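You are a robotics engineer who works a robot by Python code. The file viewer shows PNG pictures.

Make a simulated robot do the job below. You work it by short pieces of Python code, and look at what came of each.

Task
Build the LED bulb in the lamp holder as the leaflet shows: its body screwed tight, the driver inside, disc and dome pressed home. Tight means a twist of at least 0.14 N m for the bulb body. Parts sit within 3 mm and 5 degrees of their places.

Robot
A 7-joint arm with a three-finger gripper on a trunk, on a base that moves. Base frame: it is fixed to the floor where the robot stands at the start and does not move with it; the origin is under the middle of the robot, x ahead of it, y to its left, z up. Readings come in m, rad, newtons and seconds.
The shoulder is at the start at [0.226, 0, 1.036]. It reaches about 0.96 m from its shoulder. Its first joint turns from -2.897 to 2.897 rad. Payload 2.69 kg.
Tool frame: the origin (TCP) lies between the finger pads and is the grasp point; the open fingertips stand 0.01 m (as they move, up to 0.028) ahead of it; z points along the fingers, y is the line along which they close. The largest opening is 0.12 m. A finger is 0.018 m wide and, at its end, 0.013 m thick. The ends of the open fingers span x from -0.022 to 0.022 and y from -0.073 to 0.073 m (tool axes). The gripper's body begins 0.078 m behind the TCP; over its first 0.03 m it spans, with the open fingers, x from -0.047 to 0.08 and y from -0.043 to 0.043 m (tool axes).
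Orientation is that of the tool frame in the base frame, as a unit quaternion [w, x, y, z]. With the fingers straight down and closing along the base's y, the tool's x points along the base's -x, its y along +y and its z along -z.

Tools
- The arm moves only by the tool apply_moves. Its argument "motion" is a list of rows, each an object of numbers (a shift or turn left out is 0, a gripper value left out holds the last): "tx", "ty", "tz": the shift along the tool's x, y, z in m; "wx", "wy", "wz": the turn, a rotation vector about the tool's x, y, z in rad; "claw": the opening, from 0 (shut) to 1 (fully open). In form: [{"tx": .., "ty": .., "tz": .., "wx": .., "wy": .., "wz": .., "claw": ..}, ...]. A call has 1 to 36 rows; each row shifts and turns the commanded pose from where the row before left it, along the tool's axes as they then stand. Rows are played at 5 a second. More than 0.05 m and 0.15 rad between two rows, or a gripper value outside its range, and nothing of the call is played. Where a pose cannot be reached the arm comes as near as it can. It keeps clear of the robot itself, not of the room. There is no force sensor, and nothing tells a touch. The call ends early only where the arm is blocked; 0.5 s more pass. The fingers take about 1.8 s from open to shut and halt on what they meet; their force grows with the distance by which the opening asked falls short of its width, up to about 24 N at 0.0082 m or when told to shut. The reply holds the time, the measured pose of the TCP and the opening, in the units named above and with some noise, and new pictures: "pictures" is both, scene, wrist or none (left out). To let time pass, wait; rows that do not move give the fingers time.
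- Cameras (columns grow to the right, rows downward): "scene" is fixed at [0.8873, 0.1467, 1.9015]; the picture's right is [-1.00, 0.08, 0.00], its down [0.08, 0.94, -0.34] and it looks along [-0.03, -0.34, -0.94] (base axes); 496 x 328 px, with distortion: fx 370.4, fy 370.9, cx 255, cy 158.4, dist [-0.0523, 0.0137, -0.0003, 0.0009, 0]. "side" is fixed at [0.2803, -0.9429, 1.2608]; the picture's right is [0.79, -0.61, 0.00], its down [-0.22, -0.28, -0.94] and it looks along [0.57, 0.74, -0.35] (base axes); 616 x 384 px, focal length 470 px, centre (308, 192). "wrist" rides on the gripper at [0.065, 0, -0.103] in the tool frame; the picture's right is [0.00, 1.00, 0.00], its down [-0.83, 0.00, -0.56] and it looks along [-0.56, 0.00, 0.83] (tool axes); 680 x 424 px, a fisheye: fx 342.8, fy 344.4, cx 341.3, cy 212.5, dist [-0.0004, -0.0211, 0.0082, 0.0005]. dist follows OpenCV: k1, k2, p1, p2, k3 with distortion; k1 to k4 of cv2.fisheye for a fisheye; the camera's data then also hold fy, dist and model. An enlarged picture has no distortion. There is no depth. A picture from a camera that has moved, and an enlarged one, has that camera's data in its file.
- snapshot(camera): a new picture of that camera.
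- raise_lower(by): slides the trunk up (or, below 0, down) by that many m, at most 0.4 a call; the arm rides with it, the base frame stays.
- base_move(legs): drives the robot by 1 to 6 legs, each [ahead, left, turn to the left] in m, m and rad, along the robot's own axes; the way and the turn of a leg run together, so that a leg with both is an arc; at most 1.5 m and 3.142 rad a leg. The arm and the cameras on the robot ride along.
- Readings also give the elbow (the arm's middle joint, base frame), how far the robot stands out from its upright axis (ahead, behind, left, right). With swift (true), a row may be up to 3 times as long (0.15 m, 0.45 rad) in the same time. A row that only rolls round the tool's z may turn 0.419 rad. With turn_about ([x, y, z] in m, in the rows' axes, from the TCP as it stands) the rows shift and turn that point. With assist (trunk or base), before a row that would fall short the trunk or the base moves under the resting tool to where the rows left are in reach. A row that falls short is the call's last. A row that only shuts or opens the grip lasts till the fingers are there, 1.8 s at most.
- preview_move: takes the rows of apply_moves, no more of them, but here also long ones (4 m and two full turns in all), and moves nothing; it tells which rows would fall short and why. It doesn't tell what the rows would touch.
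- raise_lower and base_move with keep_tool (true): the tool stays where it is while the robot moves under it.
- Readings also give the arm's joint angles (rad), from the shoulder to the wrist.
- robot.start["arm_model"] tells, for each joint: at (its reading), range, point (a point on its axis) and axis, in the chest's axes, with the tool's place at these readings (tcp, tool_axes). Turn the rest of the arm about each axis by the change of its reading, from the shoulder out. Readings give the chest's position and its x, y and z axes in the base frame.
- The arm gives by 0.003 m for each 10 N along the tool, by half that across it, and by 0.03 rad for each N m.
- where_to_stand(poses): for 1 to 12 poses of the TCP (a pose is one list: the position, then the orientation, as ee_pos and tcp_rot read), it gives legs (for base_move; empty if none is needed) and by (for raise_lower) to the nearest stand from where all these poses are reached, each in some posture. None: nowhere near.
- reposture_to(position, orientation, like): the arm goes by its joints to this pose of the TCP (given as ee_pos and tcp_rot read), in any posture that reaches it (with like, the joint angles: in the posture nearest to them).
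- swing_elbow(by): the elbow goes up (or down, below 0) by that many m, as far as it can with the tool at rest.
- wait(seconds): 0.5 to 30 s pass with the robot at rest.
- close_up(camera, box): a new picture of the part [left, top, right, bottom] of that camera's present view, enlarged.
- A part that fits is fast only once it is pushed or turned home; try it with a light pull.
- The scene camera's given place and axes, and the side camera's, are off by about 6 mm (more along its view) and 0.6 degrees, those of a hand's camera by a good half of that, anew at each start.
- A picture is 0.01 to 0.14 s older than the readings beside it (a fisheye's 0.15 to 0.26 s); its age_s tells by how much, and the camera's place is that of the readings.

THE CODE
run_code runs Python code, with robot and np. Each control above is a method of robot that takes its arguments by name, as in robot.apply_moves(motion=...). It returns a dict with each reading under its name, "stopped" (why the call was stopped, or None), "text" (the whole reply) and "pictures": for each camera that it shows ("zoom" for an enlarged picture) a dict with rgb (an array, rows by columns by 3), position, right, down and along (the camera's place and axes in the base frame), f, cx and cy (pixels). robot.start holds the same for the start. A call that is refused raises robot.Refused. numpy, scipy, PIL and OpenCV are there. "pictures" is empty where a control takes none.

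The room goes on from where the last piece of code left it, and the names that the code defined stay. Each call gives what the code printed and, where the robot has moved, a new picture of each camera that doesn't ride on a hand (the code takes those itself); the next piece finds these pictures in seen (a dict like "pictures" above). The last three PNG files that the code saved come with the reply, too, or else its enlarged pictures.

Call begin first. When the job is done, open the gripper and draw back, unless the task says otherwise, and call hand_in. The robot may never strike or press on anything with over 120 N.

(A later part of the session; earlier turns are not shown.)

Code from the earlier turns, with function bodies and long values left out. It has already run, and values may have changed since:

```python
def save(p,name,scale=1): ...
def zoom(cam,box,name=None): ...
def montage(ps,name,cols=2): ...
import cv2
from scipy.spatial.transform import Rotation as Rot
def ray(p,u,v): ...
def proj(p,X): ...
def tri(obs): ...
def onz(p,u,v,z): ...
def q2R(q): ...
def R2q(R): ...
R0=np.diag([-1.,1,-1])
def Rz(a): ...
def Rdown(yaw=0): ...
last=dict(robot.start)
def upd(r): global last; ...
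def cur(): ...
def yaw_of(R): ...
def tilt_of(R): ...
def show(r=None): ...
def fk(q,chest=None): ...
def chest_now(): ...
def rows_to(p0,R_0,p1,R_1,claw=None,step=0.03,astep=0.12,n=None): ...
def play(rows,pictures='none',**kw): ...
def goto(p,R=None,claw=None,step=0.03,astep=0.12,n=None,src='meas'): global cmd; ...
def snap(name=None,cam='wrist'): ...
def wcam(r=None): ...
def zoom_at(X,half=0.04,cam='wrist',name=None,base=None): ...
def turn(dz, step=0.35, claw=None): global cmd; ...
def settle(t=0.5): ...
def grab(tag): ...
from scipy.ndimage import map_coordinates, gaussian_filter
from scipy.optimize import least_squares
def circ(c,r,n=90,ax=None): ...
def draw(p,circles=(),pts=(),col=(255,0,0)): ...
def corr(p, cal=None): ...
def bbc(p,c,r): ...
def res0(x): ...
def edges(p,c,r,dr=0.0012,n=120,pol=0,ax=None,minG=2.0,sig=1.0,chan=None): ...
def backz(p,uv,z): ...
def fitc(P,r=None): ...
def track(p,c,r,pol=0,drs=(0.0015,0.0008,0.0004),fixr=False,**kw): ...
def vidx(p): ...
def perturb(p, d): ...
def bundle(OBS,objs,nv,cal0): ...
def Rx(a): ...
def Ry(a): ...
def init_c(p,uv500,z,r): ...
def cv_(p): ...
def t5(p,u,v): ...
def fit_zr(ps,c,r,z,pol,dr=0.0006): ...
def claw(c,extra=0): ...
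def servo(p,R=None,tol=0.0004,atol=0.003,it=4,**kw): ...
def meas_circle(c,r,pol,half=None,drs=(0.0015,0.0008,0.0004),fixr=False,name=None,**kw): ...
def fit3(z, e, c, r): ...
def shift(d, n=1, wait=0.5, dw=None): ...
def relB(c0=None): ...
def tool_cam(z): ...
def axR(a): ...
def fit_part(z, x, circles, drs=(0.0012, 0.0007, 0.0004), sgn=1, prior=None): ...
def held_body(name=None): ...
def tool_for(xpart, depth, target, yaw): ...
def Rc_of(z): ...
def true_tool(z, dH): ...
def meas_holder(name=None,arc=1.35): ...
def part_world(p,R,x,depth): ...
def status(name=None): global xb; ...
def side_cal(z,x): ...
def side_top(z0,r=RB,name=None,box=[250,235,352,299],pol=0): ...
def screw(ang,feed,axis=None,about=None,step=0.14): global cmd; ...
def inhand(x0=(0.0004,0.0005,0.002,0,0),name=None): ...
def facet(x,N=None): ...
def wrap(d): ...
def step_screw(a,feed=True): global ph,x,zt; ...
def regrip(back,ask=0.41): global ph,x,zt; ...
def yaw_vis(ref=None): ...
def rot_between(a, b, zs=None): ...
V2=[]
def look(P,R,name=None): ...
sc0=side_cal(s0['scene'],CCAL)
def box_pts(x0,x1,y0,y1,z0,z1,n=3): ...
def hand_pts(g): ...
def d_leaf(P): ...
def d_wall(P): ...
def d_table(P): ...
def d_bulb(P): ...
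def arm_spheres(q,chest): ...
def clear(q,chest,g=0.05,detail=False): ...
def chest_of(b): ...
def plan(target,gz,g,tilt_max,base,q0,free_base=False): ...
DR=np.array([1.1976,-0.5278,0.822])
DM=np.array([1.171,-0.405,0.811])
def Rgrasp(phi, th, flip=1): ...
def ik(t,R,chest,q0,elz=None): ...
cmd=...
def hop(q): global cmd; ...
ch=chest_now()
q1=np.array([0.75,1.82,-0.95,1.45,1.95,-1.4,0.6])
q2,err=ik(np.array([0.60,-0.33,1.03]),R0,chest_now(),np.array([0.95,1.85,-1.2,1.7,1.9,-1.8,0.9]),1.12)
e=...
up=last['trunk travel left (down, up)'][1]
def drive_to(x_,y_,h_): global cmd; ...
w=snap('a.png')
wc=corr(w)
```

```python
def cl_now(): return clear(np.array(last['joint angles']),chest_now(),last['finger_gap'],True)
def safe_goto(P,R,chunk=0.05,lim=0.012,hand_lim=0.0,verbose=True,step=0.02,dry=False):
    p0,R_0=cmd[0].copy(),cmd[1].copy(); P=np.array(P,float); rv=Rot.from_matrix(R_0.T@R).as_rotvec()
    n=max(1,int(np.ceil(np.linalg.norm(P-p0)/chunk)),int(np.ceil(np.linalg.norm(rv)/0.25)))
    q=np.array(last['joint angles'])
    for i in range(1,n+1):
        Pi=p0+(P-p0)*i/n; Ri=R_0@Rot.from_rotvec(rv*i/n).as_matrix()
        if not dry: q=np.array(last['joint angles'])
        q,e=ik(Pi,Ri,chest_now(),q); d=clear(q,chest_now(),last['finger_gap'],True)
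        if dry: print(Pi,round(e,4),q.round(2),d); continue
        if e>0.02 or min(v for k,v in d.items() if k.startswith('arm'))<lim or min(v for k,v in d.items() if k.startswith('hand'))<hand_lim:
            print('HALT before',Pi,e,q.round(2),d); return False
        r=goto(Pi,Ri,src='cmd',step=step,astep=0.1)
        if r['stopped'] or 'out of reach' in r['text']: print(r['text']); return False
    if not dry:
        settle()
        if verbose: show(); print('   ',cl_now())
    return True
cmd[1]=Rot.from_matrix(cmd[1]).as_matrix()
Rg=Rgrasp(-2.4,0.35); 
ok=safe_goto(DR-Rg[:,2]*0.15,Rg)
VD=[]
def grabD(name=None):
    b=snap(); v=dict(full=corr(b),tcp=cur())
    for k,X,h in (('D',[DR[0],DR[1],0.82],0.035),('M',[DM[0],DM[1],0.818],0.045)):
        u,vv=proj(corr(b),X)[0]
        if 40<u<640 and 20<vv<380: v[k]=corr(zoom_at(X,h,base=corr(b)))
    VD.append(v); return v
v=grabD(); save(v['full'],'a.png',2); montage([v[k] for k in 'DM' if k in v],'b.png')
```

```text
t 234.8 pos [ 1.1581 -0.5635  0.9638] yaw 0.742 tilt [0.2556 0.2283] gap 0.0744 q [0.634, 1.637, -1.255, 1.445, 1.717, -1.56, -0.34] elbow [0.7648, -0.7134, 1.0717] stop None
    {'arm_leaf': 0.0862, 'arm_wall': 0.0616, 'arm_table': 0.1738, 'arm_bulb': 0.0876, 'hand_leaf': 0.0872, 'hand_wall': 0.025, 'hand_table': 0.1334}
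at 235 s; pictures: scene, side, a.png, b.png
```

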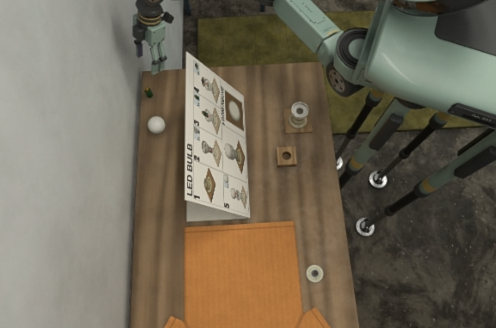

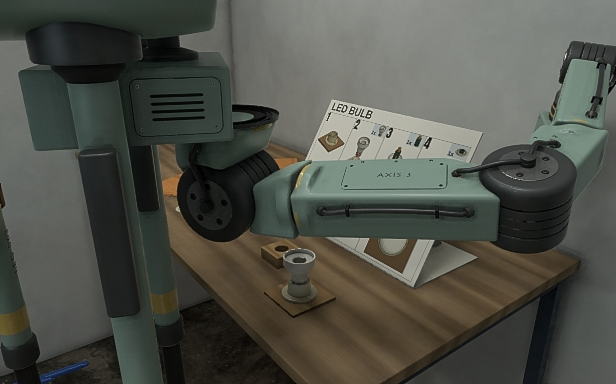

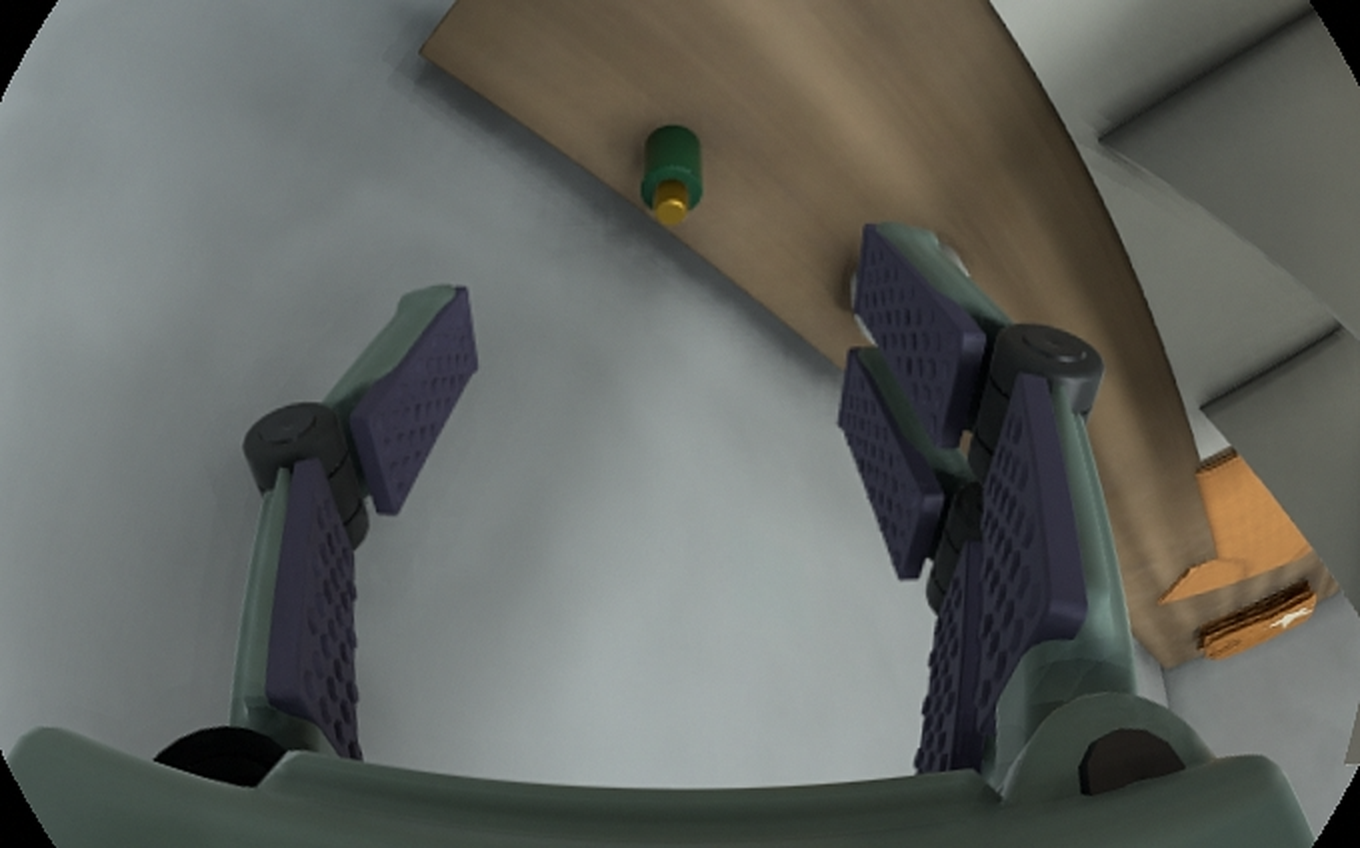

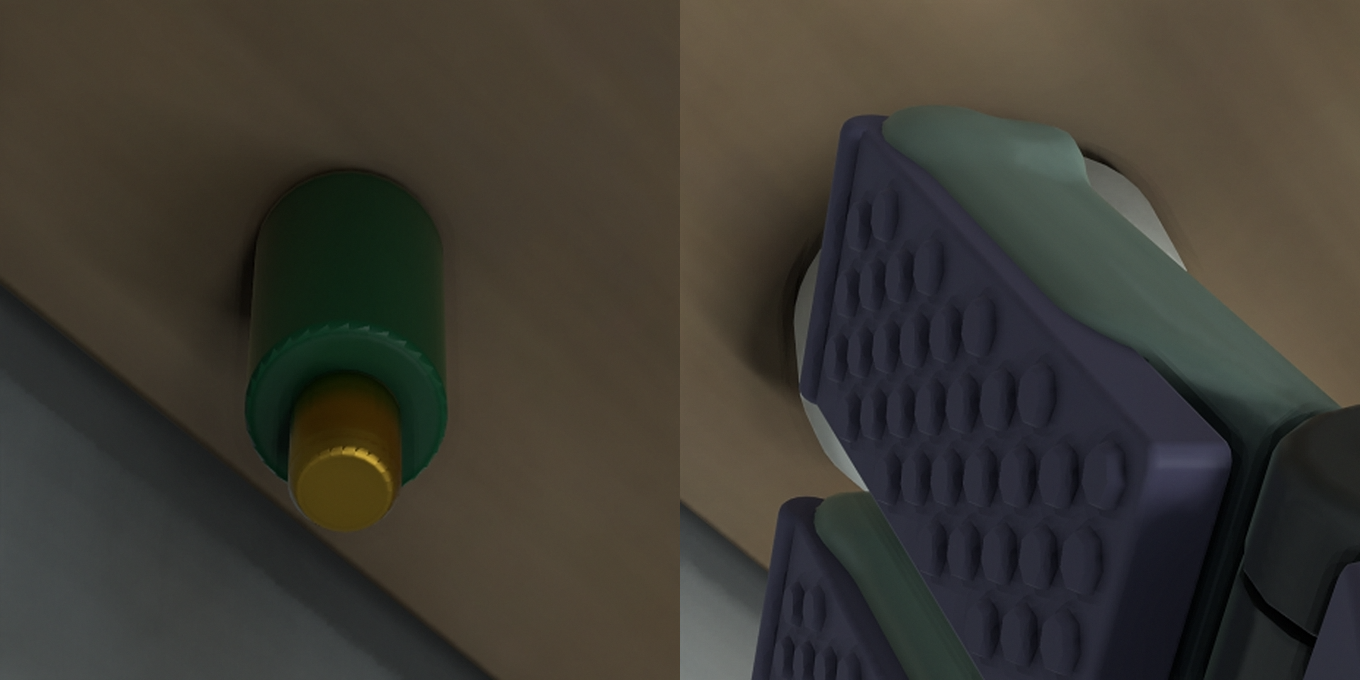

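```python
Rg=Rgrasp(-1.75,0.45)
ok=safe_goto([1.145,-0.56,0.905],Rg); v=grabD(); save(v['full'],'a.png',1.5); im=[v[k] for k in 'DM' if k in v]
Rg=Rgrasp(-2.85,0.3)
if ok: ok=safe_goto(DR-Rg[:,2]*0.09+[0,-0.01,0],Rg); v=grabD(); save(v['full'],'c.png',1.5); im+=[v[k] for k in 'DM' if k in v]
montage(im,'b.png')
```

```text
t 238.2 pos [ 1.1424 -0.5605  0.9041] yaw 1.385 tilt [0.0774 0.429 ] gap 0.0744 q [0.597, 1.487, -1.246, 1.306, 1.812, -1.663, -1.079] elbow [0.779, -0.7079, 1.0201] stop None
    {'arm_leaf': 0.1124, 'arm_wall': 0.0433, 'arm_table': 0.1595, 'arm_bulb': 0.0833, 'hand_leaf': 0.0971, 'hand_wall': 0.0286, 'hand_table': 0.0736}
t 243.9 pos [ 1.1716 -0.5454  0.9098] yaw 0.290 tilt [0.2853 0.0857] gap 0.0744 q [0.606, 1.644, -1.382, 1.541, 1.574, -1.464, 0.215] elbow [0.7764, -0.7052, 1.0632] stop None
    {'arm_leaf': 0.0563, 'arm_wall': 0.0544, 'arm_table': 0.1697, 'arm_bulb': 0.0835, 'hand_leaf': 0.0548, 'hand_wall': 0.0257, 'hand_table': 0.0805}
at 244 s; pictures: scene, side, a.png, c.png, b.png
```

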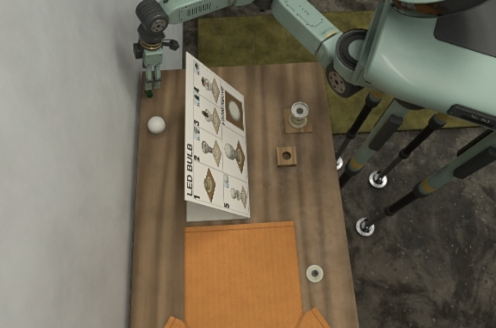

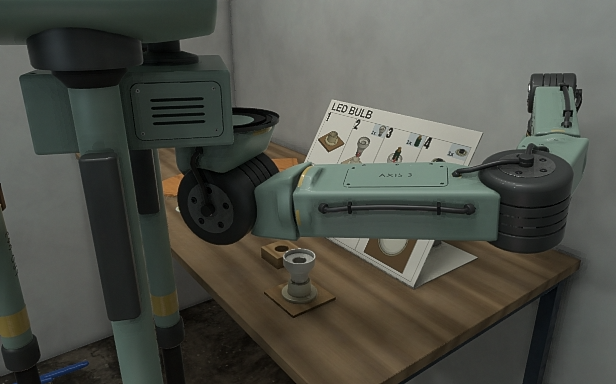

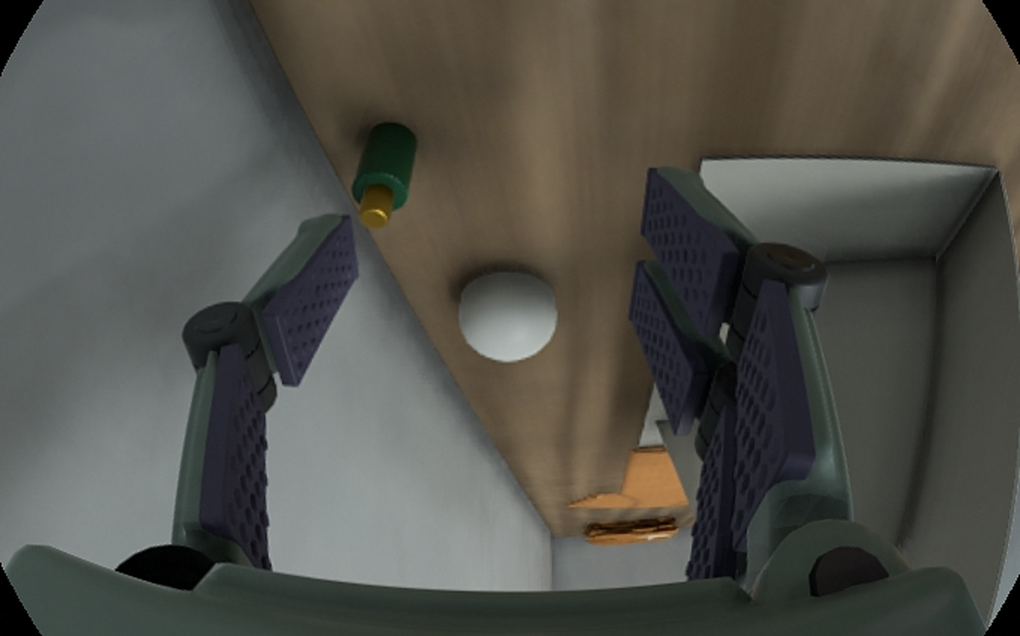

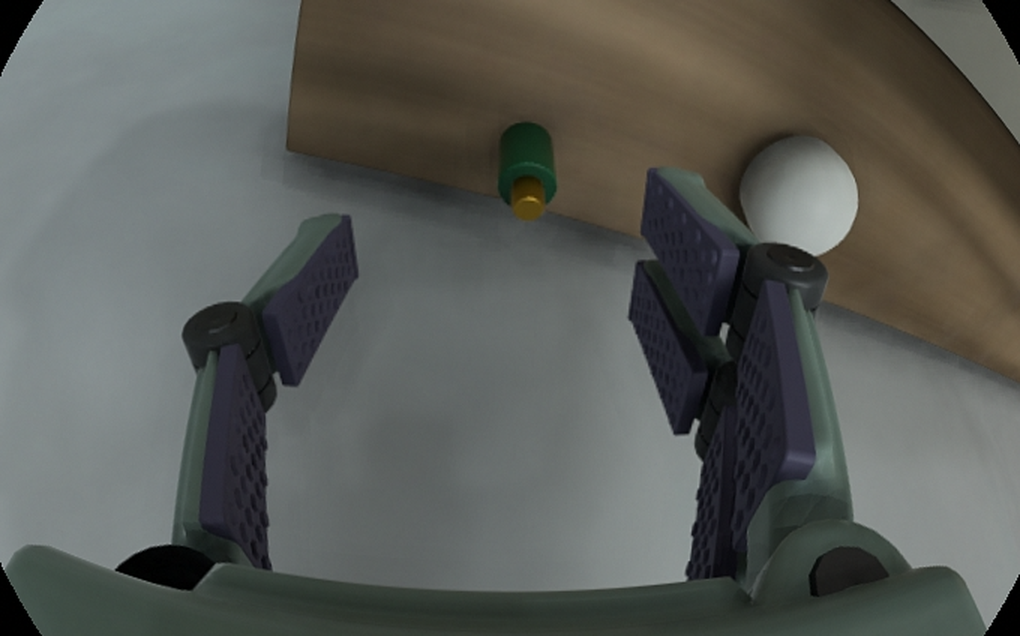

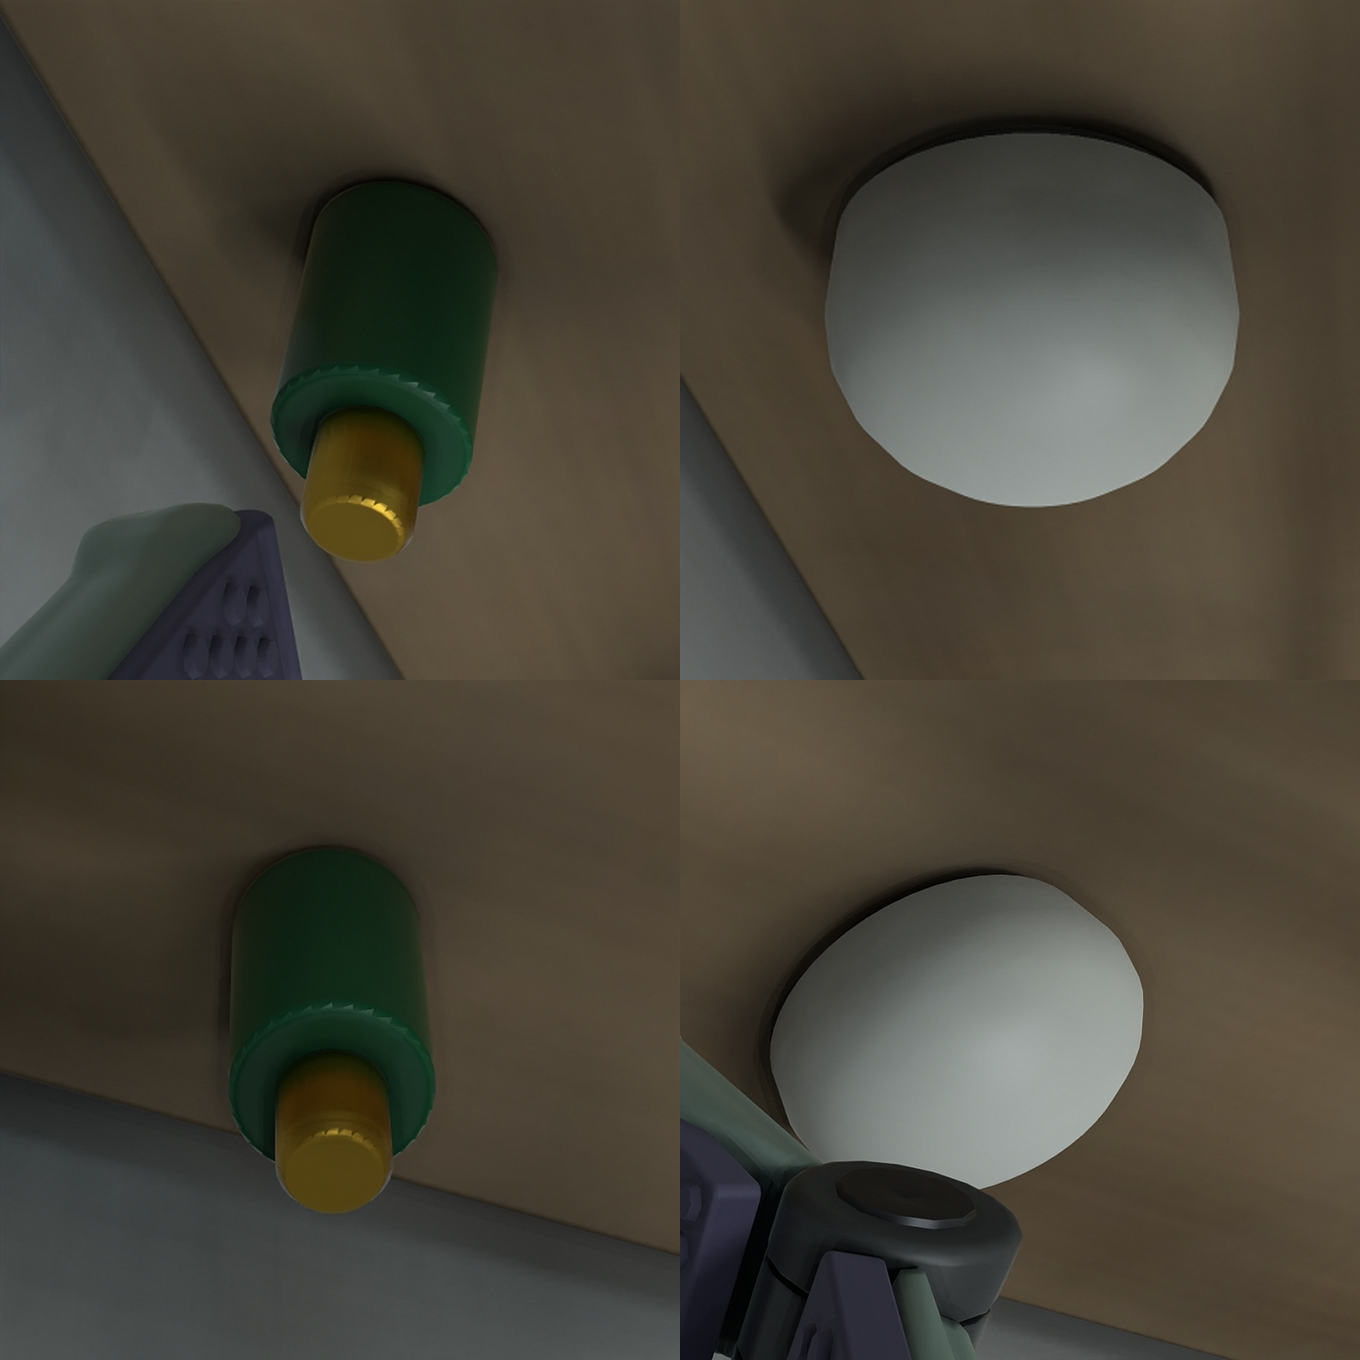

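```python
def sdf_poly(r,z,poly):
    poly=np.array(poly,float); A=poly[:-1]; Bq=poly[1:]; P=np.stack([r,z],-1)[...,None,:]
    E=Bq-A; t=np.clip(((P-A)*E).sum(-1)/(E*E).sum(-1),0,1); d=np.linalg.norm(P-A-t[...,None]*E,axis=-1).min(-1)
    zc=z[...,None]; cross=((A[:,1]<=zc)!=(Bq[:,1]<=zc)); xi=A[:,0]+(zc-A[:,1])*E[:,0]/np.where(E[:,1]==0,1,E[:,1])
    inside=(cross&(xi>r[...,None])).sum(-1)%2==1
    return np.where(inside,-d,d)
def rays_of(p,e):
    D=p['along']+((e[:,0]-p['cx'])/p['f'])[:,None]*p['right']+((e[:,1]-p['cy'])/p['f'])[:,None]*p['down']; return D/np.linalg.norm(D,axis=1)[:,None]
def sil_res(p,e,c,ax,poly,span=0.04):
    D=rays_of(p,e); o=p['position']; mid=c+ax*np.mean(np.array(poly)[:,1]); t0=D@(mid-o); 
    for sp,n in ((span,41),(span/15,15),(span/100,9)):
        ts=t0[:,None]+np.linspace(-sp,sp,n); X=o+D[:,None,:]*ts[...,None]-c; z=X@ax; r=np.sqrt(np.maximum((X*X).sum(-1)-z*z,0))
        d=sdf_poly(r,z,poly); j=d.argmin(1); t0=ts[np.arange(len(j)),j]
    return d.min(1)
def contour(mask,n=120):
    m=cv2.morphologyEx(mask.astype(np.uint8),cv2.MORPH_OPEN,np.ones((3,3),np.uint8)); m=cv2.morphologyEx(m,cv2.MORPH_CLOSE,np.ones((5,5),np.uint8))
    cs,_=cv2.findContours(m,cv2.RETR_EXTERNAL,cv2.CHAIN_APPROX_NONE); c=max(cs,key=cv2.contourArea)[:,0].astype(float)
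    return c[np.linspace(0,len(c)-1,n).astype(int)]
def drv_mask(p):
    I=gaussian_filter(p['rgb'].astype(float),(1,1,0)); R_,G_,B_=I[...,0],I[...,1],I[...,2]
    return ((G_>R_*1.25+2)&(G_>B_*1.12))|((B_<0.42*R_)&(R_>30))
def dome_mask(p):
    I=gaussian_filter(p['rgb'].astype(float),(1,1,0)); R_,G_,B_=I[...,0],I[...,1],I[...,2]
    return (B_>0.8*R_)&(G_>48)&(G_>=B_-1)
def drv_poly(Rg_,Hg,Rp,Hp,c=0.001): return [(0,0),(Rg_-c,0),(Rg_,c),(Rg_,Hg-c*0.7),(Rg_-c*0.7,Hg),(Rp,Hg),(Rp,Hg+Hp-c),(Rp-c,Hg+Hp),(0,Hg+Hp)]
DV_=[(v['D'],contour(drv_mask(v['D']))) for v in VD]
ez=np.array([0,0,1.])
def f(x): return np.r_[np.concatenate([sil_res(p,e,x[:3]+x[7+3*i:10+3*i],ez,drv_poly(*x[3:7])) for i,(p,e) in enumerate(DV_)]),x[7:]*0.15,(x[2]-0.7965)*0.1]
s=least_squares(f,np.r_[1.197,-0.528,0.7965,0.0105,0.032,0.0055,0.013,np.zeros(9)],loss='soft_l1',f_scale=0.0001,x_scale=0.001,diff_step=None); print(s.x,np.median(abs(s.fun)))
DRV=s.x[:7].copy()
MV=[]
for v in VD[1:]:
    e=contour(dome_mask(v['M']),160)
    if v is VD[2]: e=e[(e[:,1]<435)|((e[:,0]>330)&(e[:,1]<500))]
    MV.append((v['M'],e))
montage([draw(p,[],e) for p,e in DV_+MV],'a.png',3)
```

```text
[ 1.1901 -0.5336  0.8106  0.0094  0.0322  0.005   0.011  -0.0001 -0.0001
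  0.0035  0.0016 -0.0012 -0.0023 -0.001   0.0021  0.0006] 0.0001739325390480298
at 244 s; pictures: none, as the robot has not moved
```

View /workdir/runs/start0/a.png

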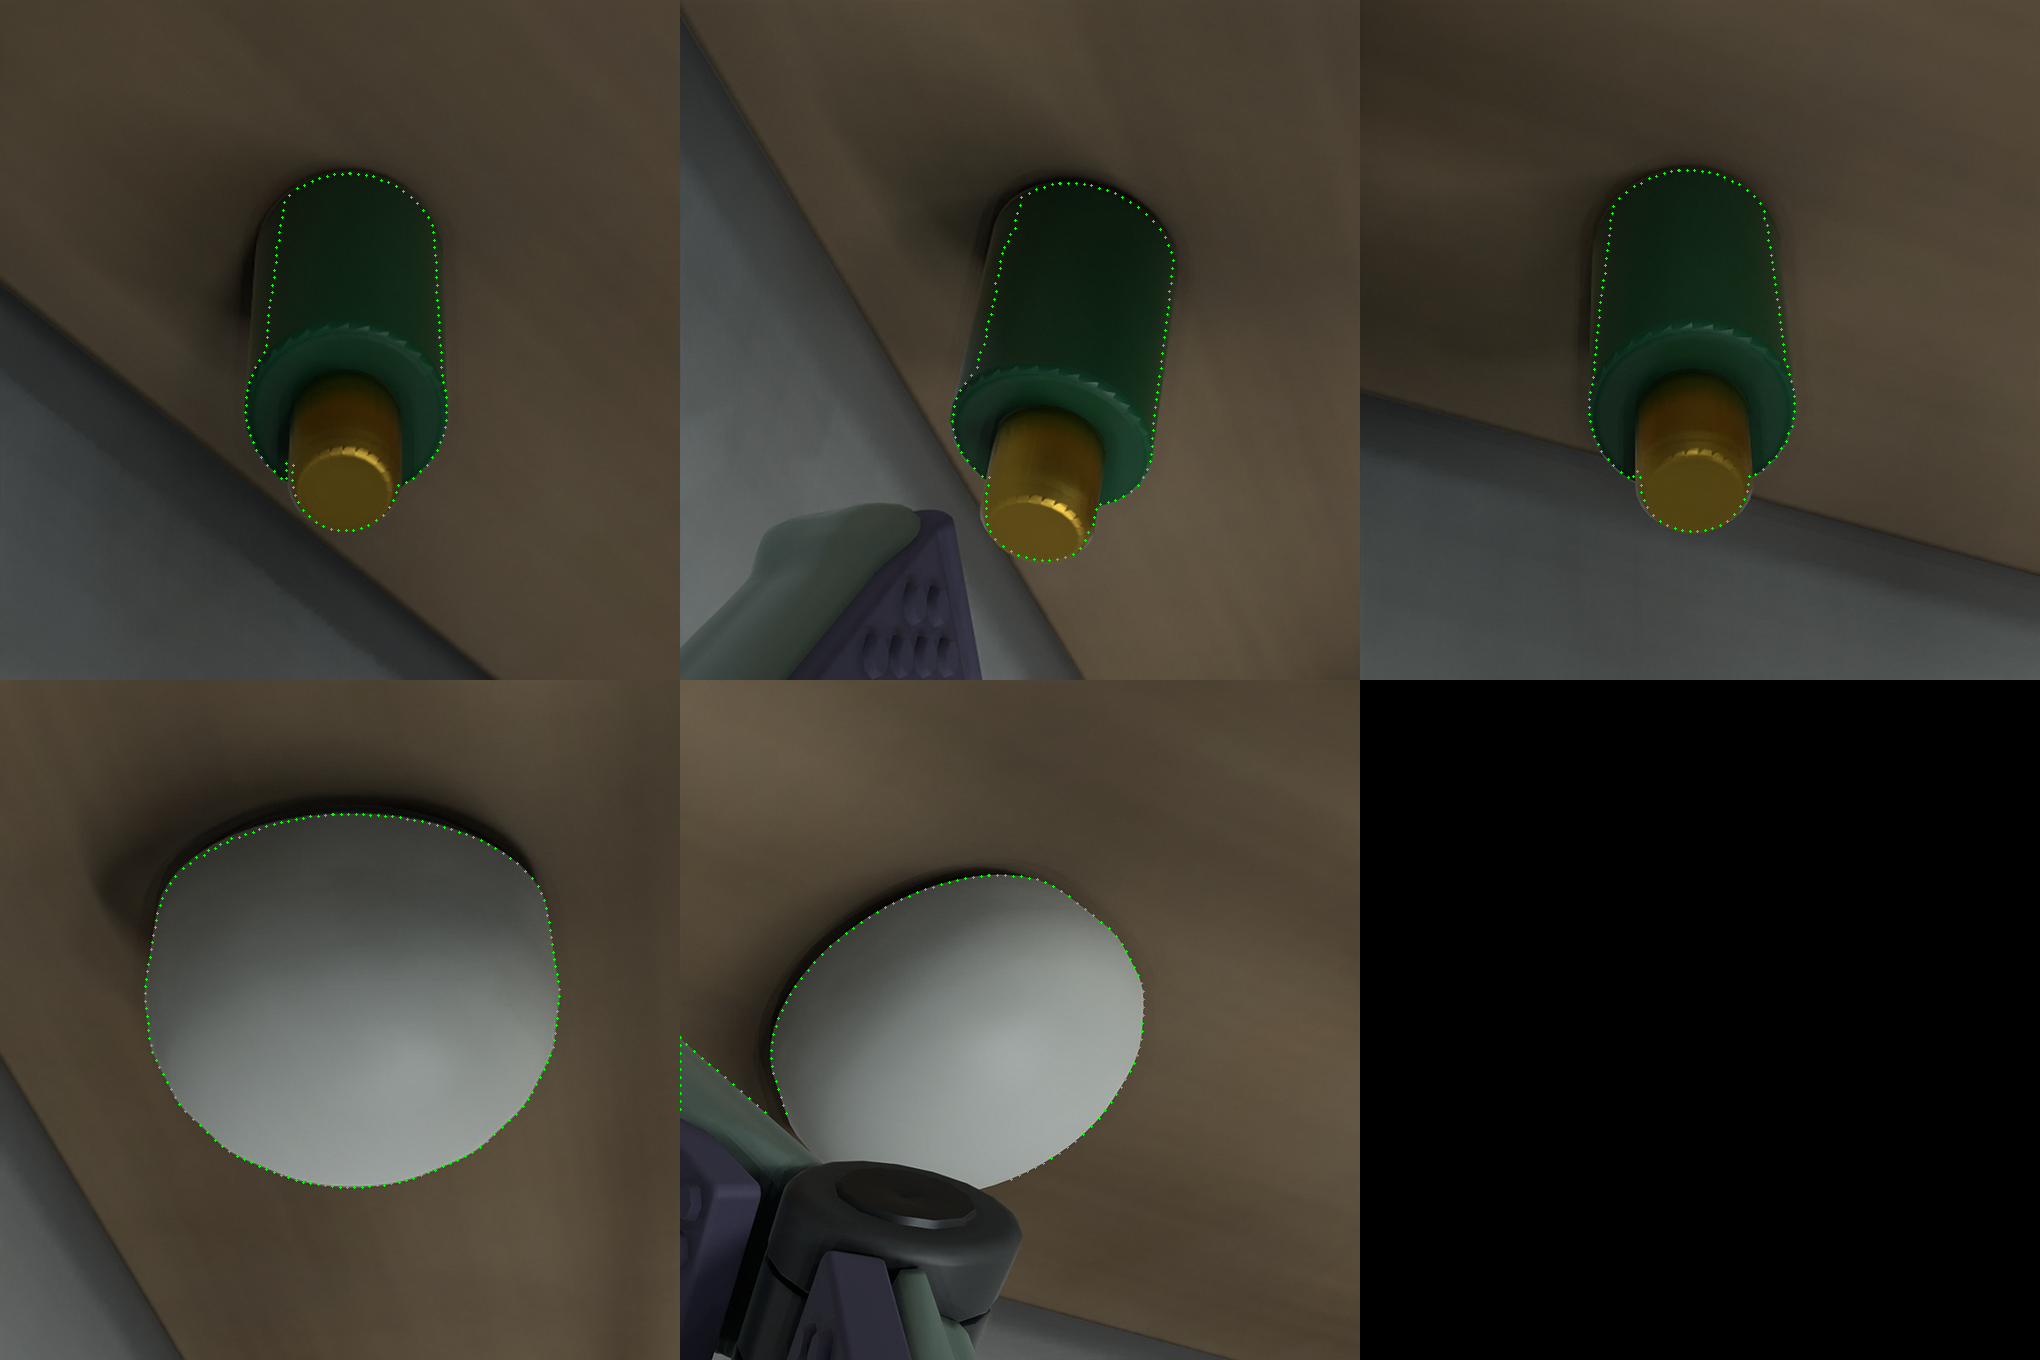

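```python
Dp=[v['D'] for v in VD]
PT=tri([(Dp[0],345,492),(Dp[1],361,535),(Dp[2],334,493)]); GT=tri([(Dp[0],346,409),(Dp[1],372,438),(Dp[2],333,408)]); print(PT,GT)
def model_contour(p,c,ax,poly,n=140):
    # outline of a turned solid in picture p
    H,W=p['rgb'].shape[:2]; m=np.zeros((H*2,W*2),np.uint8); 
    u=np.cross(ax,[1,0,0.]); u/=np.linalg.norm(u); A=np.stack([u,np.cross(ax,u),ax],1)
    for (r0,z0),(r1,z1) in zip(poly[:-1],poly[1:]):
        pts=proj(p,np.vstack([circ(c+ax*z0,r0,64,A),circ(c+ax*z1,r1,64,A)]))
        cv2.fillConvexPoly(m,cv2.convexHull(np.round(pts*2+0.5).astype(np.int32)),1)
    cs,_=cv2.findContours(m,cv2.RETR_EXTERNAL,cv2.CHAIN_APPROX_NONE); cc=(max(cs,key=cv2.contourArea)[:,0].astype(float)-0.5)/2
    idx=np.linspace(0,len(cc)-1,n,endpoint=False).astype(int); tg=cc[(idx+6)%len(cc)]-cc[idx-6]; nr=np.stack([-tg[:,1],tg[:,0]],1); nr/=np.linalg.norm(nr,axis=1)[:,None]+1e-9
    return cc[idx],nr
def snap_edges(p,pts,nr,rng=6,minG=0.8,keep=None):
    I=gaussian_filter(p['rgb'].astype(float),(1,1,0)); ss=np.arange(-rng,rng+0.01,0.25); UV=pts[:,None]+nr[:,None]*ss[None,:,None]
    C=np.stack([map_coordinates(I[...,k],[UV[...,1],UV[...,0]],order=1,mode='nearest') for k in range(3)],-1)
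    G=np.linalg.norm(np.gradient(C,axis=1),axis=-1)/0.25; j=G.argmax(1); ok=(j>1)&(j<len(ss)-2)&(G.max(1)>minG)
    H,W=I.shape[:2]; e=UV[np.arange(len(j)),j]; ok&=(e[:,0]>3)&(e[:,0]<W-4)&(e[:,1]>3)&(e[:,1]<H-4)
    if keep is not None: ok&=keep(e)
    return e[ok]
x=np.r_[PT[0][:2],0.7965,0.0105,GT[0][2]-0.7965,0.0057,PT[0][2]-GT[0][2],np.zeros(9)]
for i,p in enumerate(Dp): x[7+3*i:10+3*i]=onz(p,*[(345,492),(361,535),(334,493)][i],PT[0][2])-PT[0]
for rng in (10,6,3):
    DV_=[(p,snap_edges(p,*model_contour(p,x[:3]+x[7+3*i:10+3*i],ez,drv_poly(*x[3:7])),rng)) for i,p in enumerate(Dp)]
    def f(x): return np.r_[np.concatenate([sil_res(p,e,x[:3]+x[7+3*i:10+3*i],ez,drv_poly(*x[3:7])) for i,(p,e) in enumerate(DV_)])/0.0001,x[7:]/0.0006,(x[2]-0.7965)/0.0007]
    s=least_squares(f,x,loss='soft_l1',x_scale=0.001); x=s.x; print(x,np.median(abs(s.fun)))
DRV=x[:7].copy()
montage([cv2.resize(draw(p,[],e),(600,600)) for p,e in DV_],'a.png',3)
```

```text
(array([ 1.195 , -0.5292,  0.8465]), [0.0008, 0.0005, 0.0004]) (array([ 1.1957, -0.5288,  0.8315]), [0.0004, 0.0001, 0.0004])
[ 1.1947 -0.5298  0.7993  0.0107  0.0338  0.0057  0.0137  0.0004  0.0003
  0.0008  0.     -0.0004 -0.0003 -0.0005  0.0001  0.0003] 0.9872508159496172
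[ 1.1942 -0.5302  0.8007  0.0107  0.0341  0.0057  0.0126  0.0001 -0.
  0.0016  0.0004 -0.0002 -0.0008 -0.0008  0.0002  0.0006] 0.7691648350525645
[ 1.1949 -0.5295  0.7993  0.0108  0.0346  0.0058  0.0126  0.0001 -0.
  0.0012  0.0004  0.0003 -0.0008 -0.0007 -0.0002  0.0007] 0.6083681294988957
at 244 s; pictures: a.png
```

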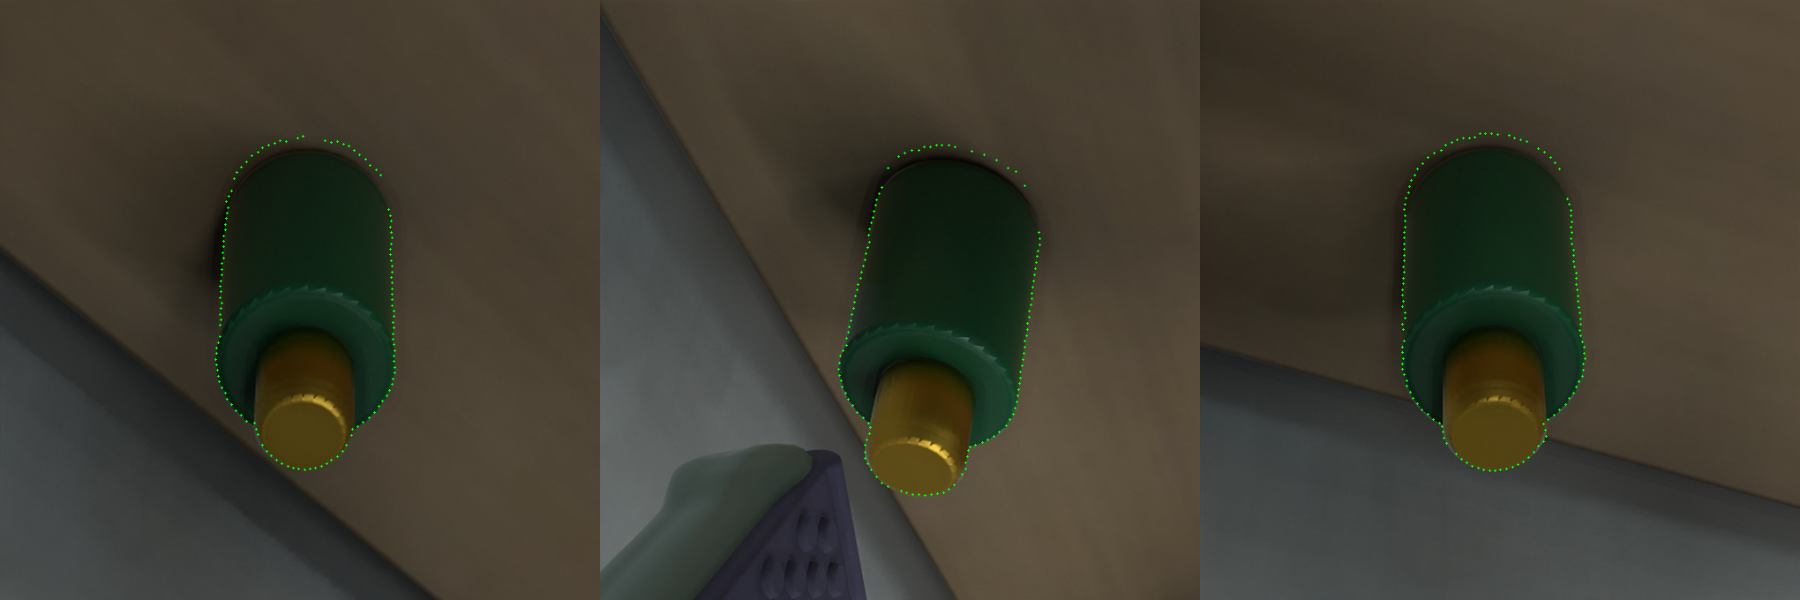

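```python
print('table corner',tri([(VD[0]['full'],419/2-.25,51/2-.25),(VD[2]['full'],287/1.5-.17,149/1.5-.17),(V2[0],639/2-.25,401/2-.25)]))
E3=[]
for (p,e) in DV_:
    cm=contour(drv_mask(p),200); top=cm[:,1].min(); E3.append((p,np.vstack([e[e[:,1]>top+70],cm[cm[:,1]<top+14]])))
def f(x): return np.r_[np.concatenate([sil_res(p,e,x[:3]+x[7+3*i:10+3*i],ez,drv_poly(*x[3:7])) for i,(p,e) in enumerate(E3)])/0.00015,x[7:]/0.0006,(x[2]-0.798)/0.002]
s=least_squares(f,x,loss='soft_l1',x_scale=0.001); x=s.x; print(x,np.median(abs(s.fun))); DRV=x[:7].copy(); dD=x[7:].reshape(3,3)
MV[1]=(MV[1][0],MV[1][1][MV[1][1][:,0]>88])
def dome_poly(r0,r1,h1,h2,n=6):
    a=np.linspace(0,np.pi/2,n+1); return [(0,0),(r0,0)]+[(r1*np.cos(t),h1+h2*np.sin(t)) for t in a]
def f(x): return np.concatenate([sil_res(p,e,x[:3]+dD[i+1],ez,dome_poly(*x[3:7])) for i,(p,e) in enumerate(MV)])/0.00015
s=least_squares(f,np.r_[1.171,-0.405,0.803,0.027,0.029,0.01,0.027],loss='soft_l1',x_scale=0.001); print(s.x,np.median(abs(s.fun))); DOME=s.x.copy()
montage([draw(p,[],model_contour(p,DOME[:3]+dD[i+1],ez,dome_poly(*DOME[3:7]))[0]) for i,(p,e) in enumerate(MV)],'a.png')
print('strut foot',onz(VD[0]['full'],1098/2,138/2,0.80),onz(VD[0]['full'],1200/2,408/2,0.80))
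```

```text
table corner (array([ 1.2253, -0.6301,  0.7978]), [0.0004, 0.0004, 0.0002])
[ 1.1958 -0.5287  0.8014  0.0109  0.0311  0.0058  0.0127  0.0005  0.0003
  0.0002 -0.0001  0.0001 -0.0003 -0.0003 -0.0005  0.0002] 0.3811273337073843
[ 1.1693 -0.4065  0.8048  0.0269  0.0279  0.0119  0.0239] 0.24932376617014068
strut foot [ 1.0583 -0.413   0.8   ] [ 1.0652 -0.154   0.8   ]
at 244 s; pictures: a.png
```

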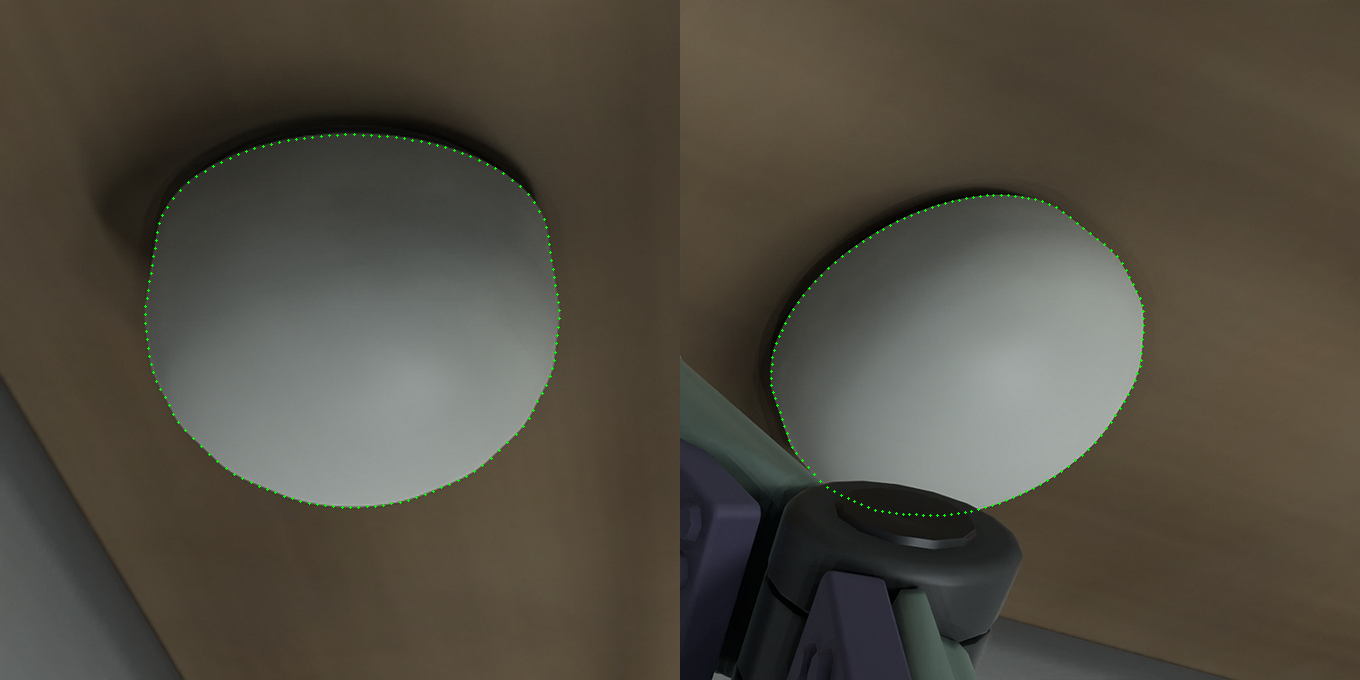

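```python
ZTAB=0.7985
claw(0.33); settle()
DG=np.array([DRV[0],DRV[1],0.822])
q=np.array(last['joint angles'])
for phi in (-3.15,-3.0,-2.85):
  for th in (0.22,0.28,0.34):
    R=Rgrasp(phi,th); qq,e=ik(DG-R[:,2]*0.027,R,chest_now(),q); d=clear(qq,chest_now(),0.04,True); print(phi,th,round(e,4),d['arm_leaf'],d['arm_wall'],d['hand_wall'],d['hand_table'],qq.round(2))
```

```text
-3.15 0.22 0.0 0.0213 0.0253 0.0108 0.0207 [ 0.48  1.61 -1.49  1.46  1.49 -1.47  0.54]
-3.15 0.28 0.0 0.0172 0.0353 0.015 0.0194 [ 0.52  1.59 -1.48  1.53  1.44 -1.42  0.57]
-3.15 0.34 0.0 0.0117 0.0452 0.0154 0.0182 [ 0.56  1.58 -1.48  1.59  1.39 -1.38  0.61]
-3.0 0.22 0.0 0.0276 0.0247 0.0047 0.0207 [ 0.49  1.6  -1.48  1.45  1.51 -1.46  0.37]
-3.0 0.28 0.0 0.0255 0.0346 0.0111 0.0194 [ 0.53  1.59 -1.47  1.51  1.47 -1.41  0.4 ]
-3.0 0.34 0.0 0.0226 0.0444 0.0175 0.0182 [ 0.58  1.57 -1.47  1.58  1.43 -1.36  0.42]
-2.85 0.22 0.0 0.0343 0.0234 -0.0007 0.0207 [ 0.5   1.59 -1.47  1.43  1.53 -1.46  0.2 ]
-2.85 0.28 0.0 0.0343 0.0329 0.0055 0.0194 [ 0.54  1.57 -1.46  1.49  1.51 -1.4   0.22]
-2.85 0.34 0.0 0.0337 0.0423 0.0117 0.0182 [ 0.58  1.56 -1.46  1.55  1.48 -1.35  0.24]
at 245 s; pictures: scene, side
```

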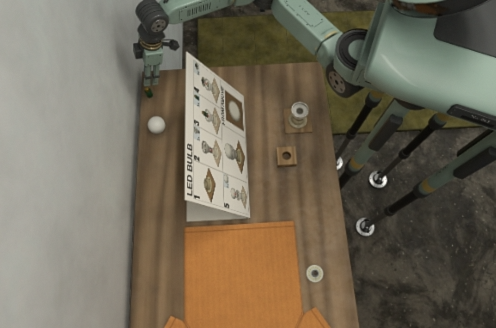

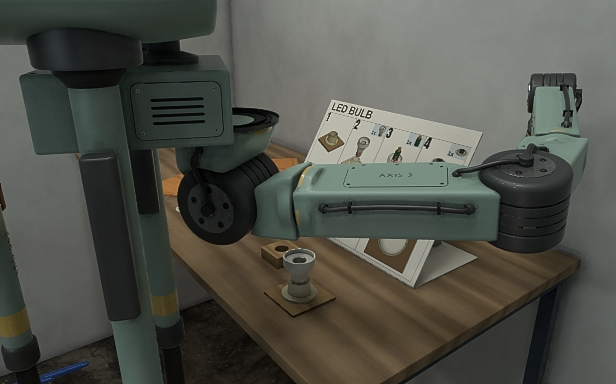

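```python
RD=Rgrasp(-2.97,0.28); GP=np.array([DRV[0],DRV[1],0.8265])-RD[:,2]*0.022
DP=drv_poly(0.0109,0.0311,0.0058,0.0127)
def fit_driver(z,c,ax,free_ax=False,rngs=(10,6,3),keep=None,name=None):
    c=np.array(c,float); ax=np.array(ax,float)
    cm=contour(drv_mask(z),300)
    # coarse: slide in the picture so the mask's outline matches
    mc,_=model_contour(z,c,ax,DP); 
    d=np.array([(cm[:,0].max()+cm[:,0].min()-mc[:,0].max()-mc[:,0].min())/2,(cm[:,1].max()+cm[:,1].min()-mc[:,1].max()-mc[:,1].min())/2])
    if keep is None: c=c+(z['right']*d[0]+z['down']*d[1])*((c+ax*0.02-z['position'])@z['along'])/z['f']
    u=np.cross(ax,[0,1.,0]); u/=np.linalg.norm(u); v_=np.cross(ax,u); x=np.r_[c,0,0]
    def axf(x): a=ax+u*x[3]+v_*x[4]; return a/np.linalg.norm(a)
    for rng in rngs:
        e=snap_edges(z,*model_contour(z,x[:3],axf(x),DP,200),rng,keep=keep); top=cm[:,1].min(); Hh=cm[:,1].max()-top
        e=np.vstack([e[e[:,1]>top+0.19*Hh],cm[cm[:,1]<top+0.04*Hh]])
        s=least_squares(lambda x:np.r_[sil_res(z,e,x[:3],axf(x),DP)/0.0001,x[3:]/(0.3 if free_ax else 0.001)],x,loss='soft_l1',x_scale=[.001]*3+[.03]*2); x=s.x
    if name: save(draw(z,[np.array([x[:3]])],e),name)
    return x[:3],axf(x),np.median(abs(s.fun))
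def drv_rel(name=None):
    z=corr(zoom_at([DRV[0],DRV[1],0.822],0.033,base=corr(snap()))); c,a,m=fit_driver(z,DRV[:3],ez,name=name)
    p,R=true_tool(z,np.zeros(3)); gp=c+ez*(0.8265-DRV[2]); print('driver',c,m,'grasp pt in tool',R.T@(gp-p)*1000); return R.T@(gp-p)
ok=safe_goto(GP-RD[:,2]*0.035,RD); g=drv_rel('a.png')
```

```text
t 246.7 pos [ 1.1791 -0.5327  0.8831] yaw 0.176 tilt [0.2722 0.0479] gap 0.0397 q [0.564, 1.653, -1.44, 1.532, 1.552, -1.442, 0.361] elbow [0.7896, -0.6931, 1.0589] stop None
    {'arm_leaf': 0.0334, 'arm_wall': 0.0454, 'arm_table': 0.1626, 'arm_bulb': 0.0769, 'hand_leaf': 0.0595, 'hand_wall': 0.021, 'hand_table': 0.0535}
driver [ 1.1964 -0.5284  0.7996] 0.619181167362302 grasp pt in tool [-1.5177  1.7106 59.5309]
at 247 s; pictures: scene, side, a.png
```

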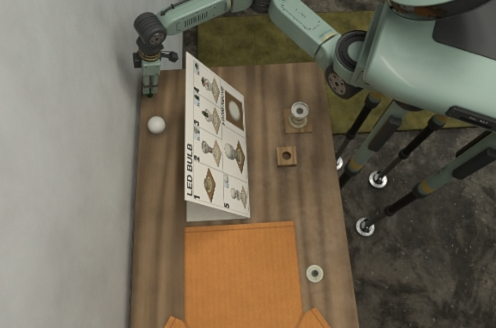

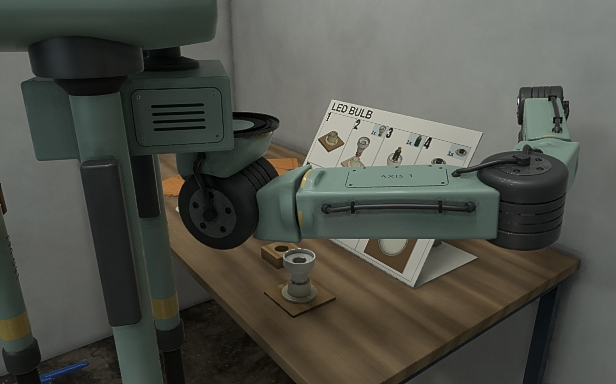

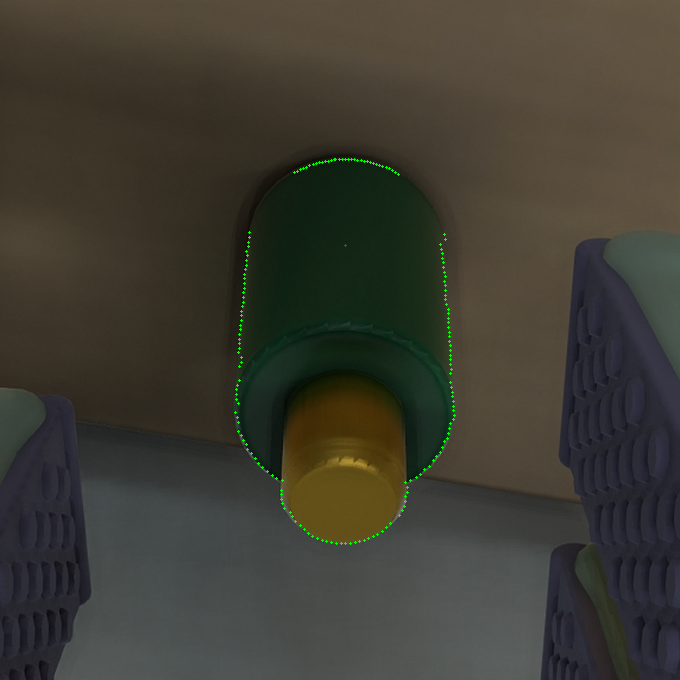

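```python
def tshift(t,n=1,wait=0.5): return shift(cmd[1]@np.array(t,float),n,wait)
tshift([-0.001,0.0015,0.022],n=3); show(); print(cl_now()); g=drv_rel()
tshift([g[0]*0.6,g[1]*0.7,g[2]-0.0225],n=3); show(); print(cl_now()); g=drv_rel('a.png')
```

```text
t 248.2 pos [ 1.1846 -0.5295  0.8605] yaw 0.176 tilt [0.2722 0.0479] gap 0.0397 q [0.548, 1.628, -1.475, 1.522, 1.527, -1.407, 0.363] elbow [0.792, -0.6908, 1.0524] stop None
{'arm_leaf': 0.0281, 'arm_wall': 0.0381, 'arm_table': 0.1566, 'arm_bulb': 0.0776, 'hand_leaf': 0.072, 'hand_wall': 0.0136, 'hand_table': 0.0328}
driver [ 1.1965 -0.5289  0.8004] 0.6262269743651763 grasp pt in tool [-0.5845 -0.0403 37.8803]
t 249.7 pos [ 1.1888 -0.5283  0.8465] yaw 0.176 tilt [0.2722 0.0479] gap 0.0397 q [0.538, 1.609, -1.504, 1.508, 1.51, -1.377, 0.361] elbow [0.799, -0.6917, 1.0461] stop None
{'arm_leaf': 0.0276, 'arm_wall': 0.0341, 'arm_table': 0.1414, 'arm_bulb': 0.0801, 'hand_leaf': 0.0817, 'hand_wall': 0.0097, 'hand_table': 0.0176}
driver [ 1.1966 -0.5291  0.8009] 0.7670044314012642 grasp pt in tool [ 0.4579 -0.3491 21.1055]
at 250 s; pictures: scene, side, a.png
```

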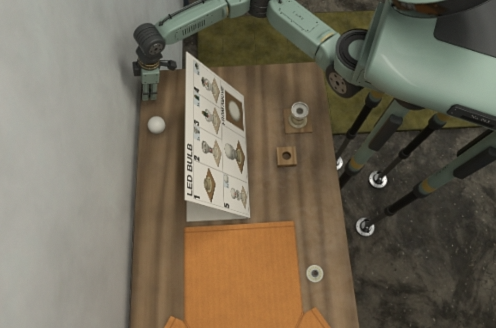

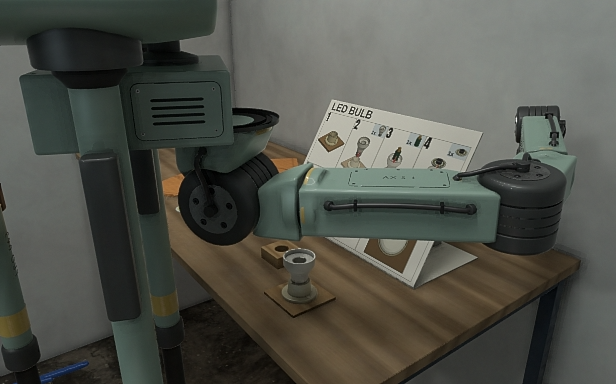

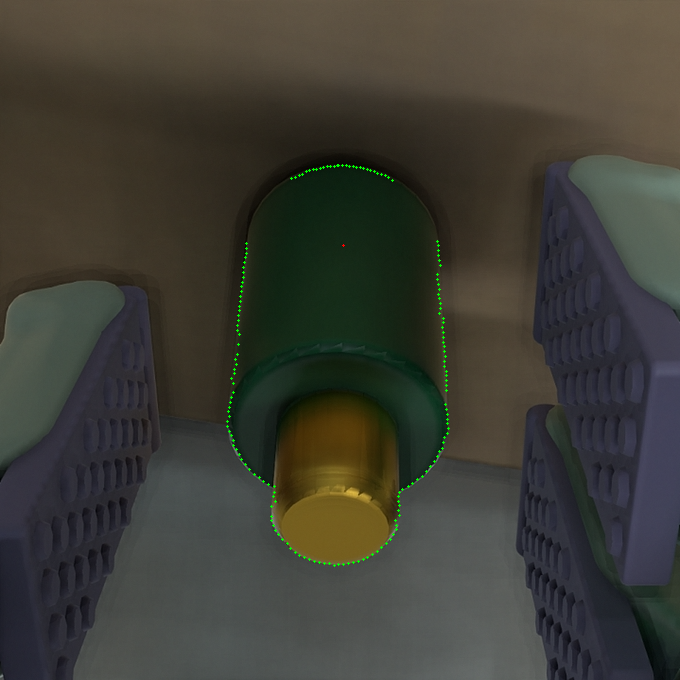

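```python
claw(0.22); claw(0.14); settle(); show()
z=zoom('wrist',[260,70,400,230],'a.png')
shift([0,0,0.006],n=2,wait=0); tshift([0,0,-0.04],n=3); show(); print(cl_now())
def held_driver(c,ax,name=None):
    z=tool_cam(zoom('wrist',[270,65,400,215])); return fit_driver(z,c,ax,free_ax=True,name=name)
ax0=RD.T@ez; c0=np.array([0.0005,0,0.021])-ax0*(0.8265-DRV[2])
dc,da,m=held_driver(c0,ax0,'b.png'); print(c0,ax0,'->',dc,da,m)
```

```text
t 251.4 pos [ 1.1888 -0.5283  0.8465] yaw 0.166 tilt [0.2704 0.0463] gap 0.0212 q [0.536, 1.609, -1.504, 1.51, 1.506, -1.377, 0.372] elbow [0.797, -0.6932, 1.0511] stop None
t 253.7 pos [ 1.1784 -0.5323  0.8909] yaw 0.166 tilt [0.2704 0.0463] gap 0.0212 q [0.562, 1.655, -1.436, 1.534, 1.55, -1.445, 0.374] elbow [0.7902, -0.6962, 1.0649] stop None
{'arm_leaf': 0.0365, 'arm_wall': 0.0456, 'arm_table': 0.1694, 'arm_bulb': 0.0824, 'hand_leaf': 0.0547, 'hand_wall': 0.0213, 'hand_table': 0.0627}
[0.0074 0.     0.0451] [-0.2764 -0.     -0.9611] -> [0.0073 0.     0.0449] [-0.2761  0.0047 -0.9611] 0.5129050499260226
at 254 s; pictures: scene, side, a.png, b.png
```

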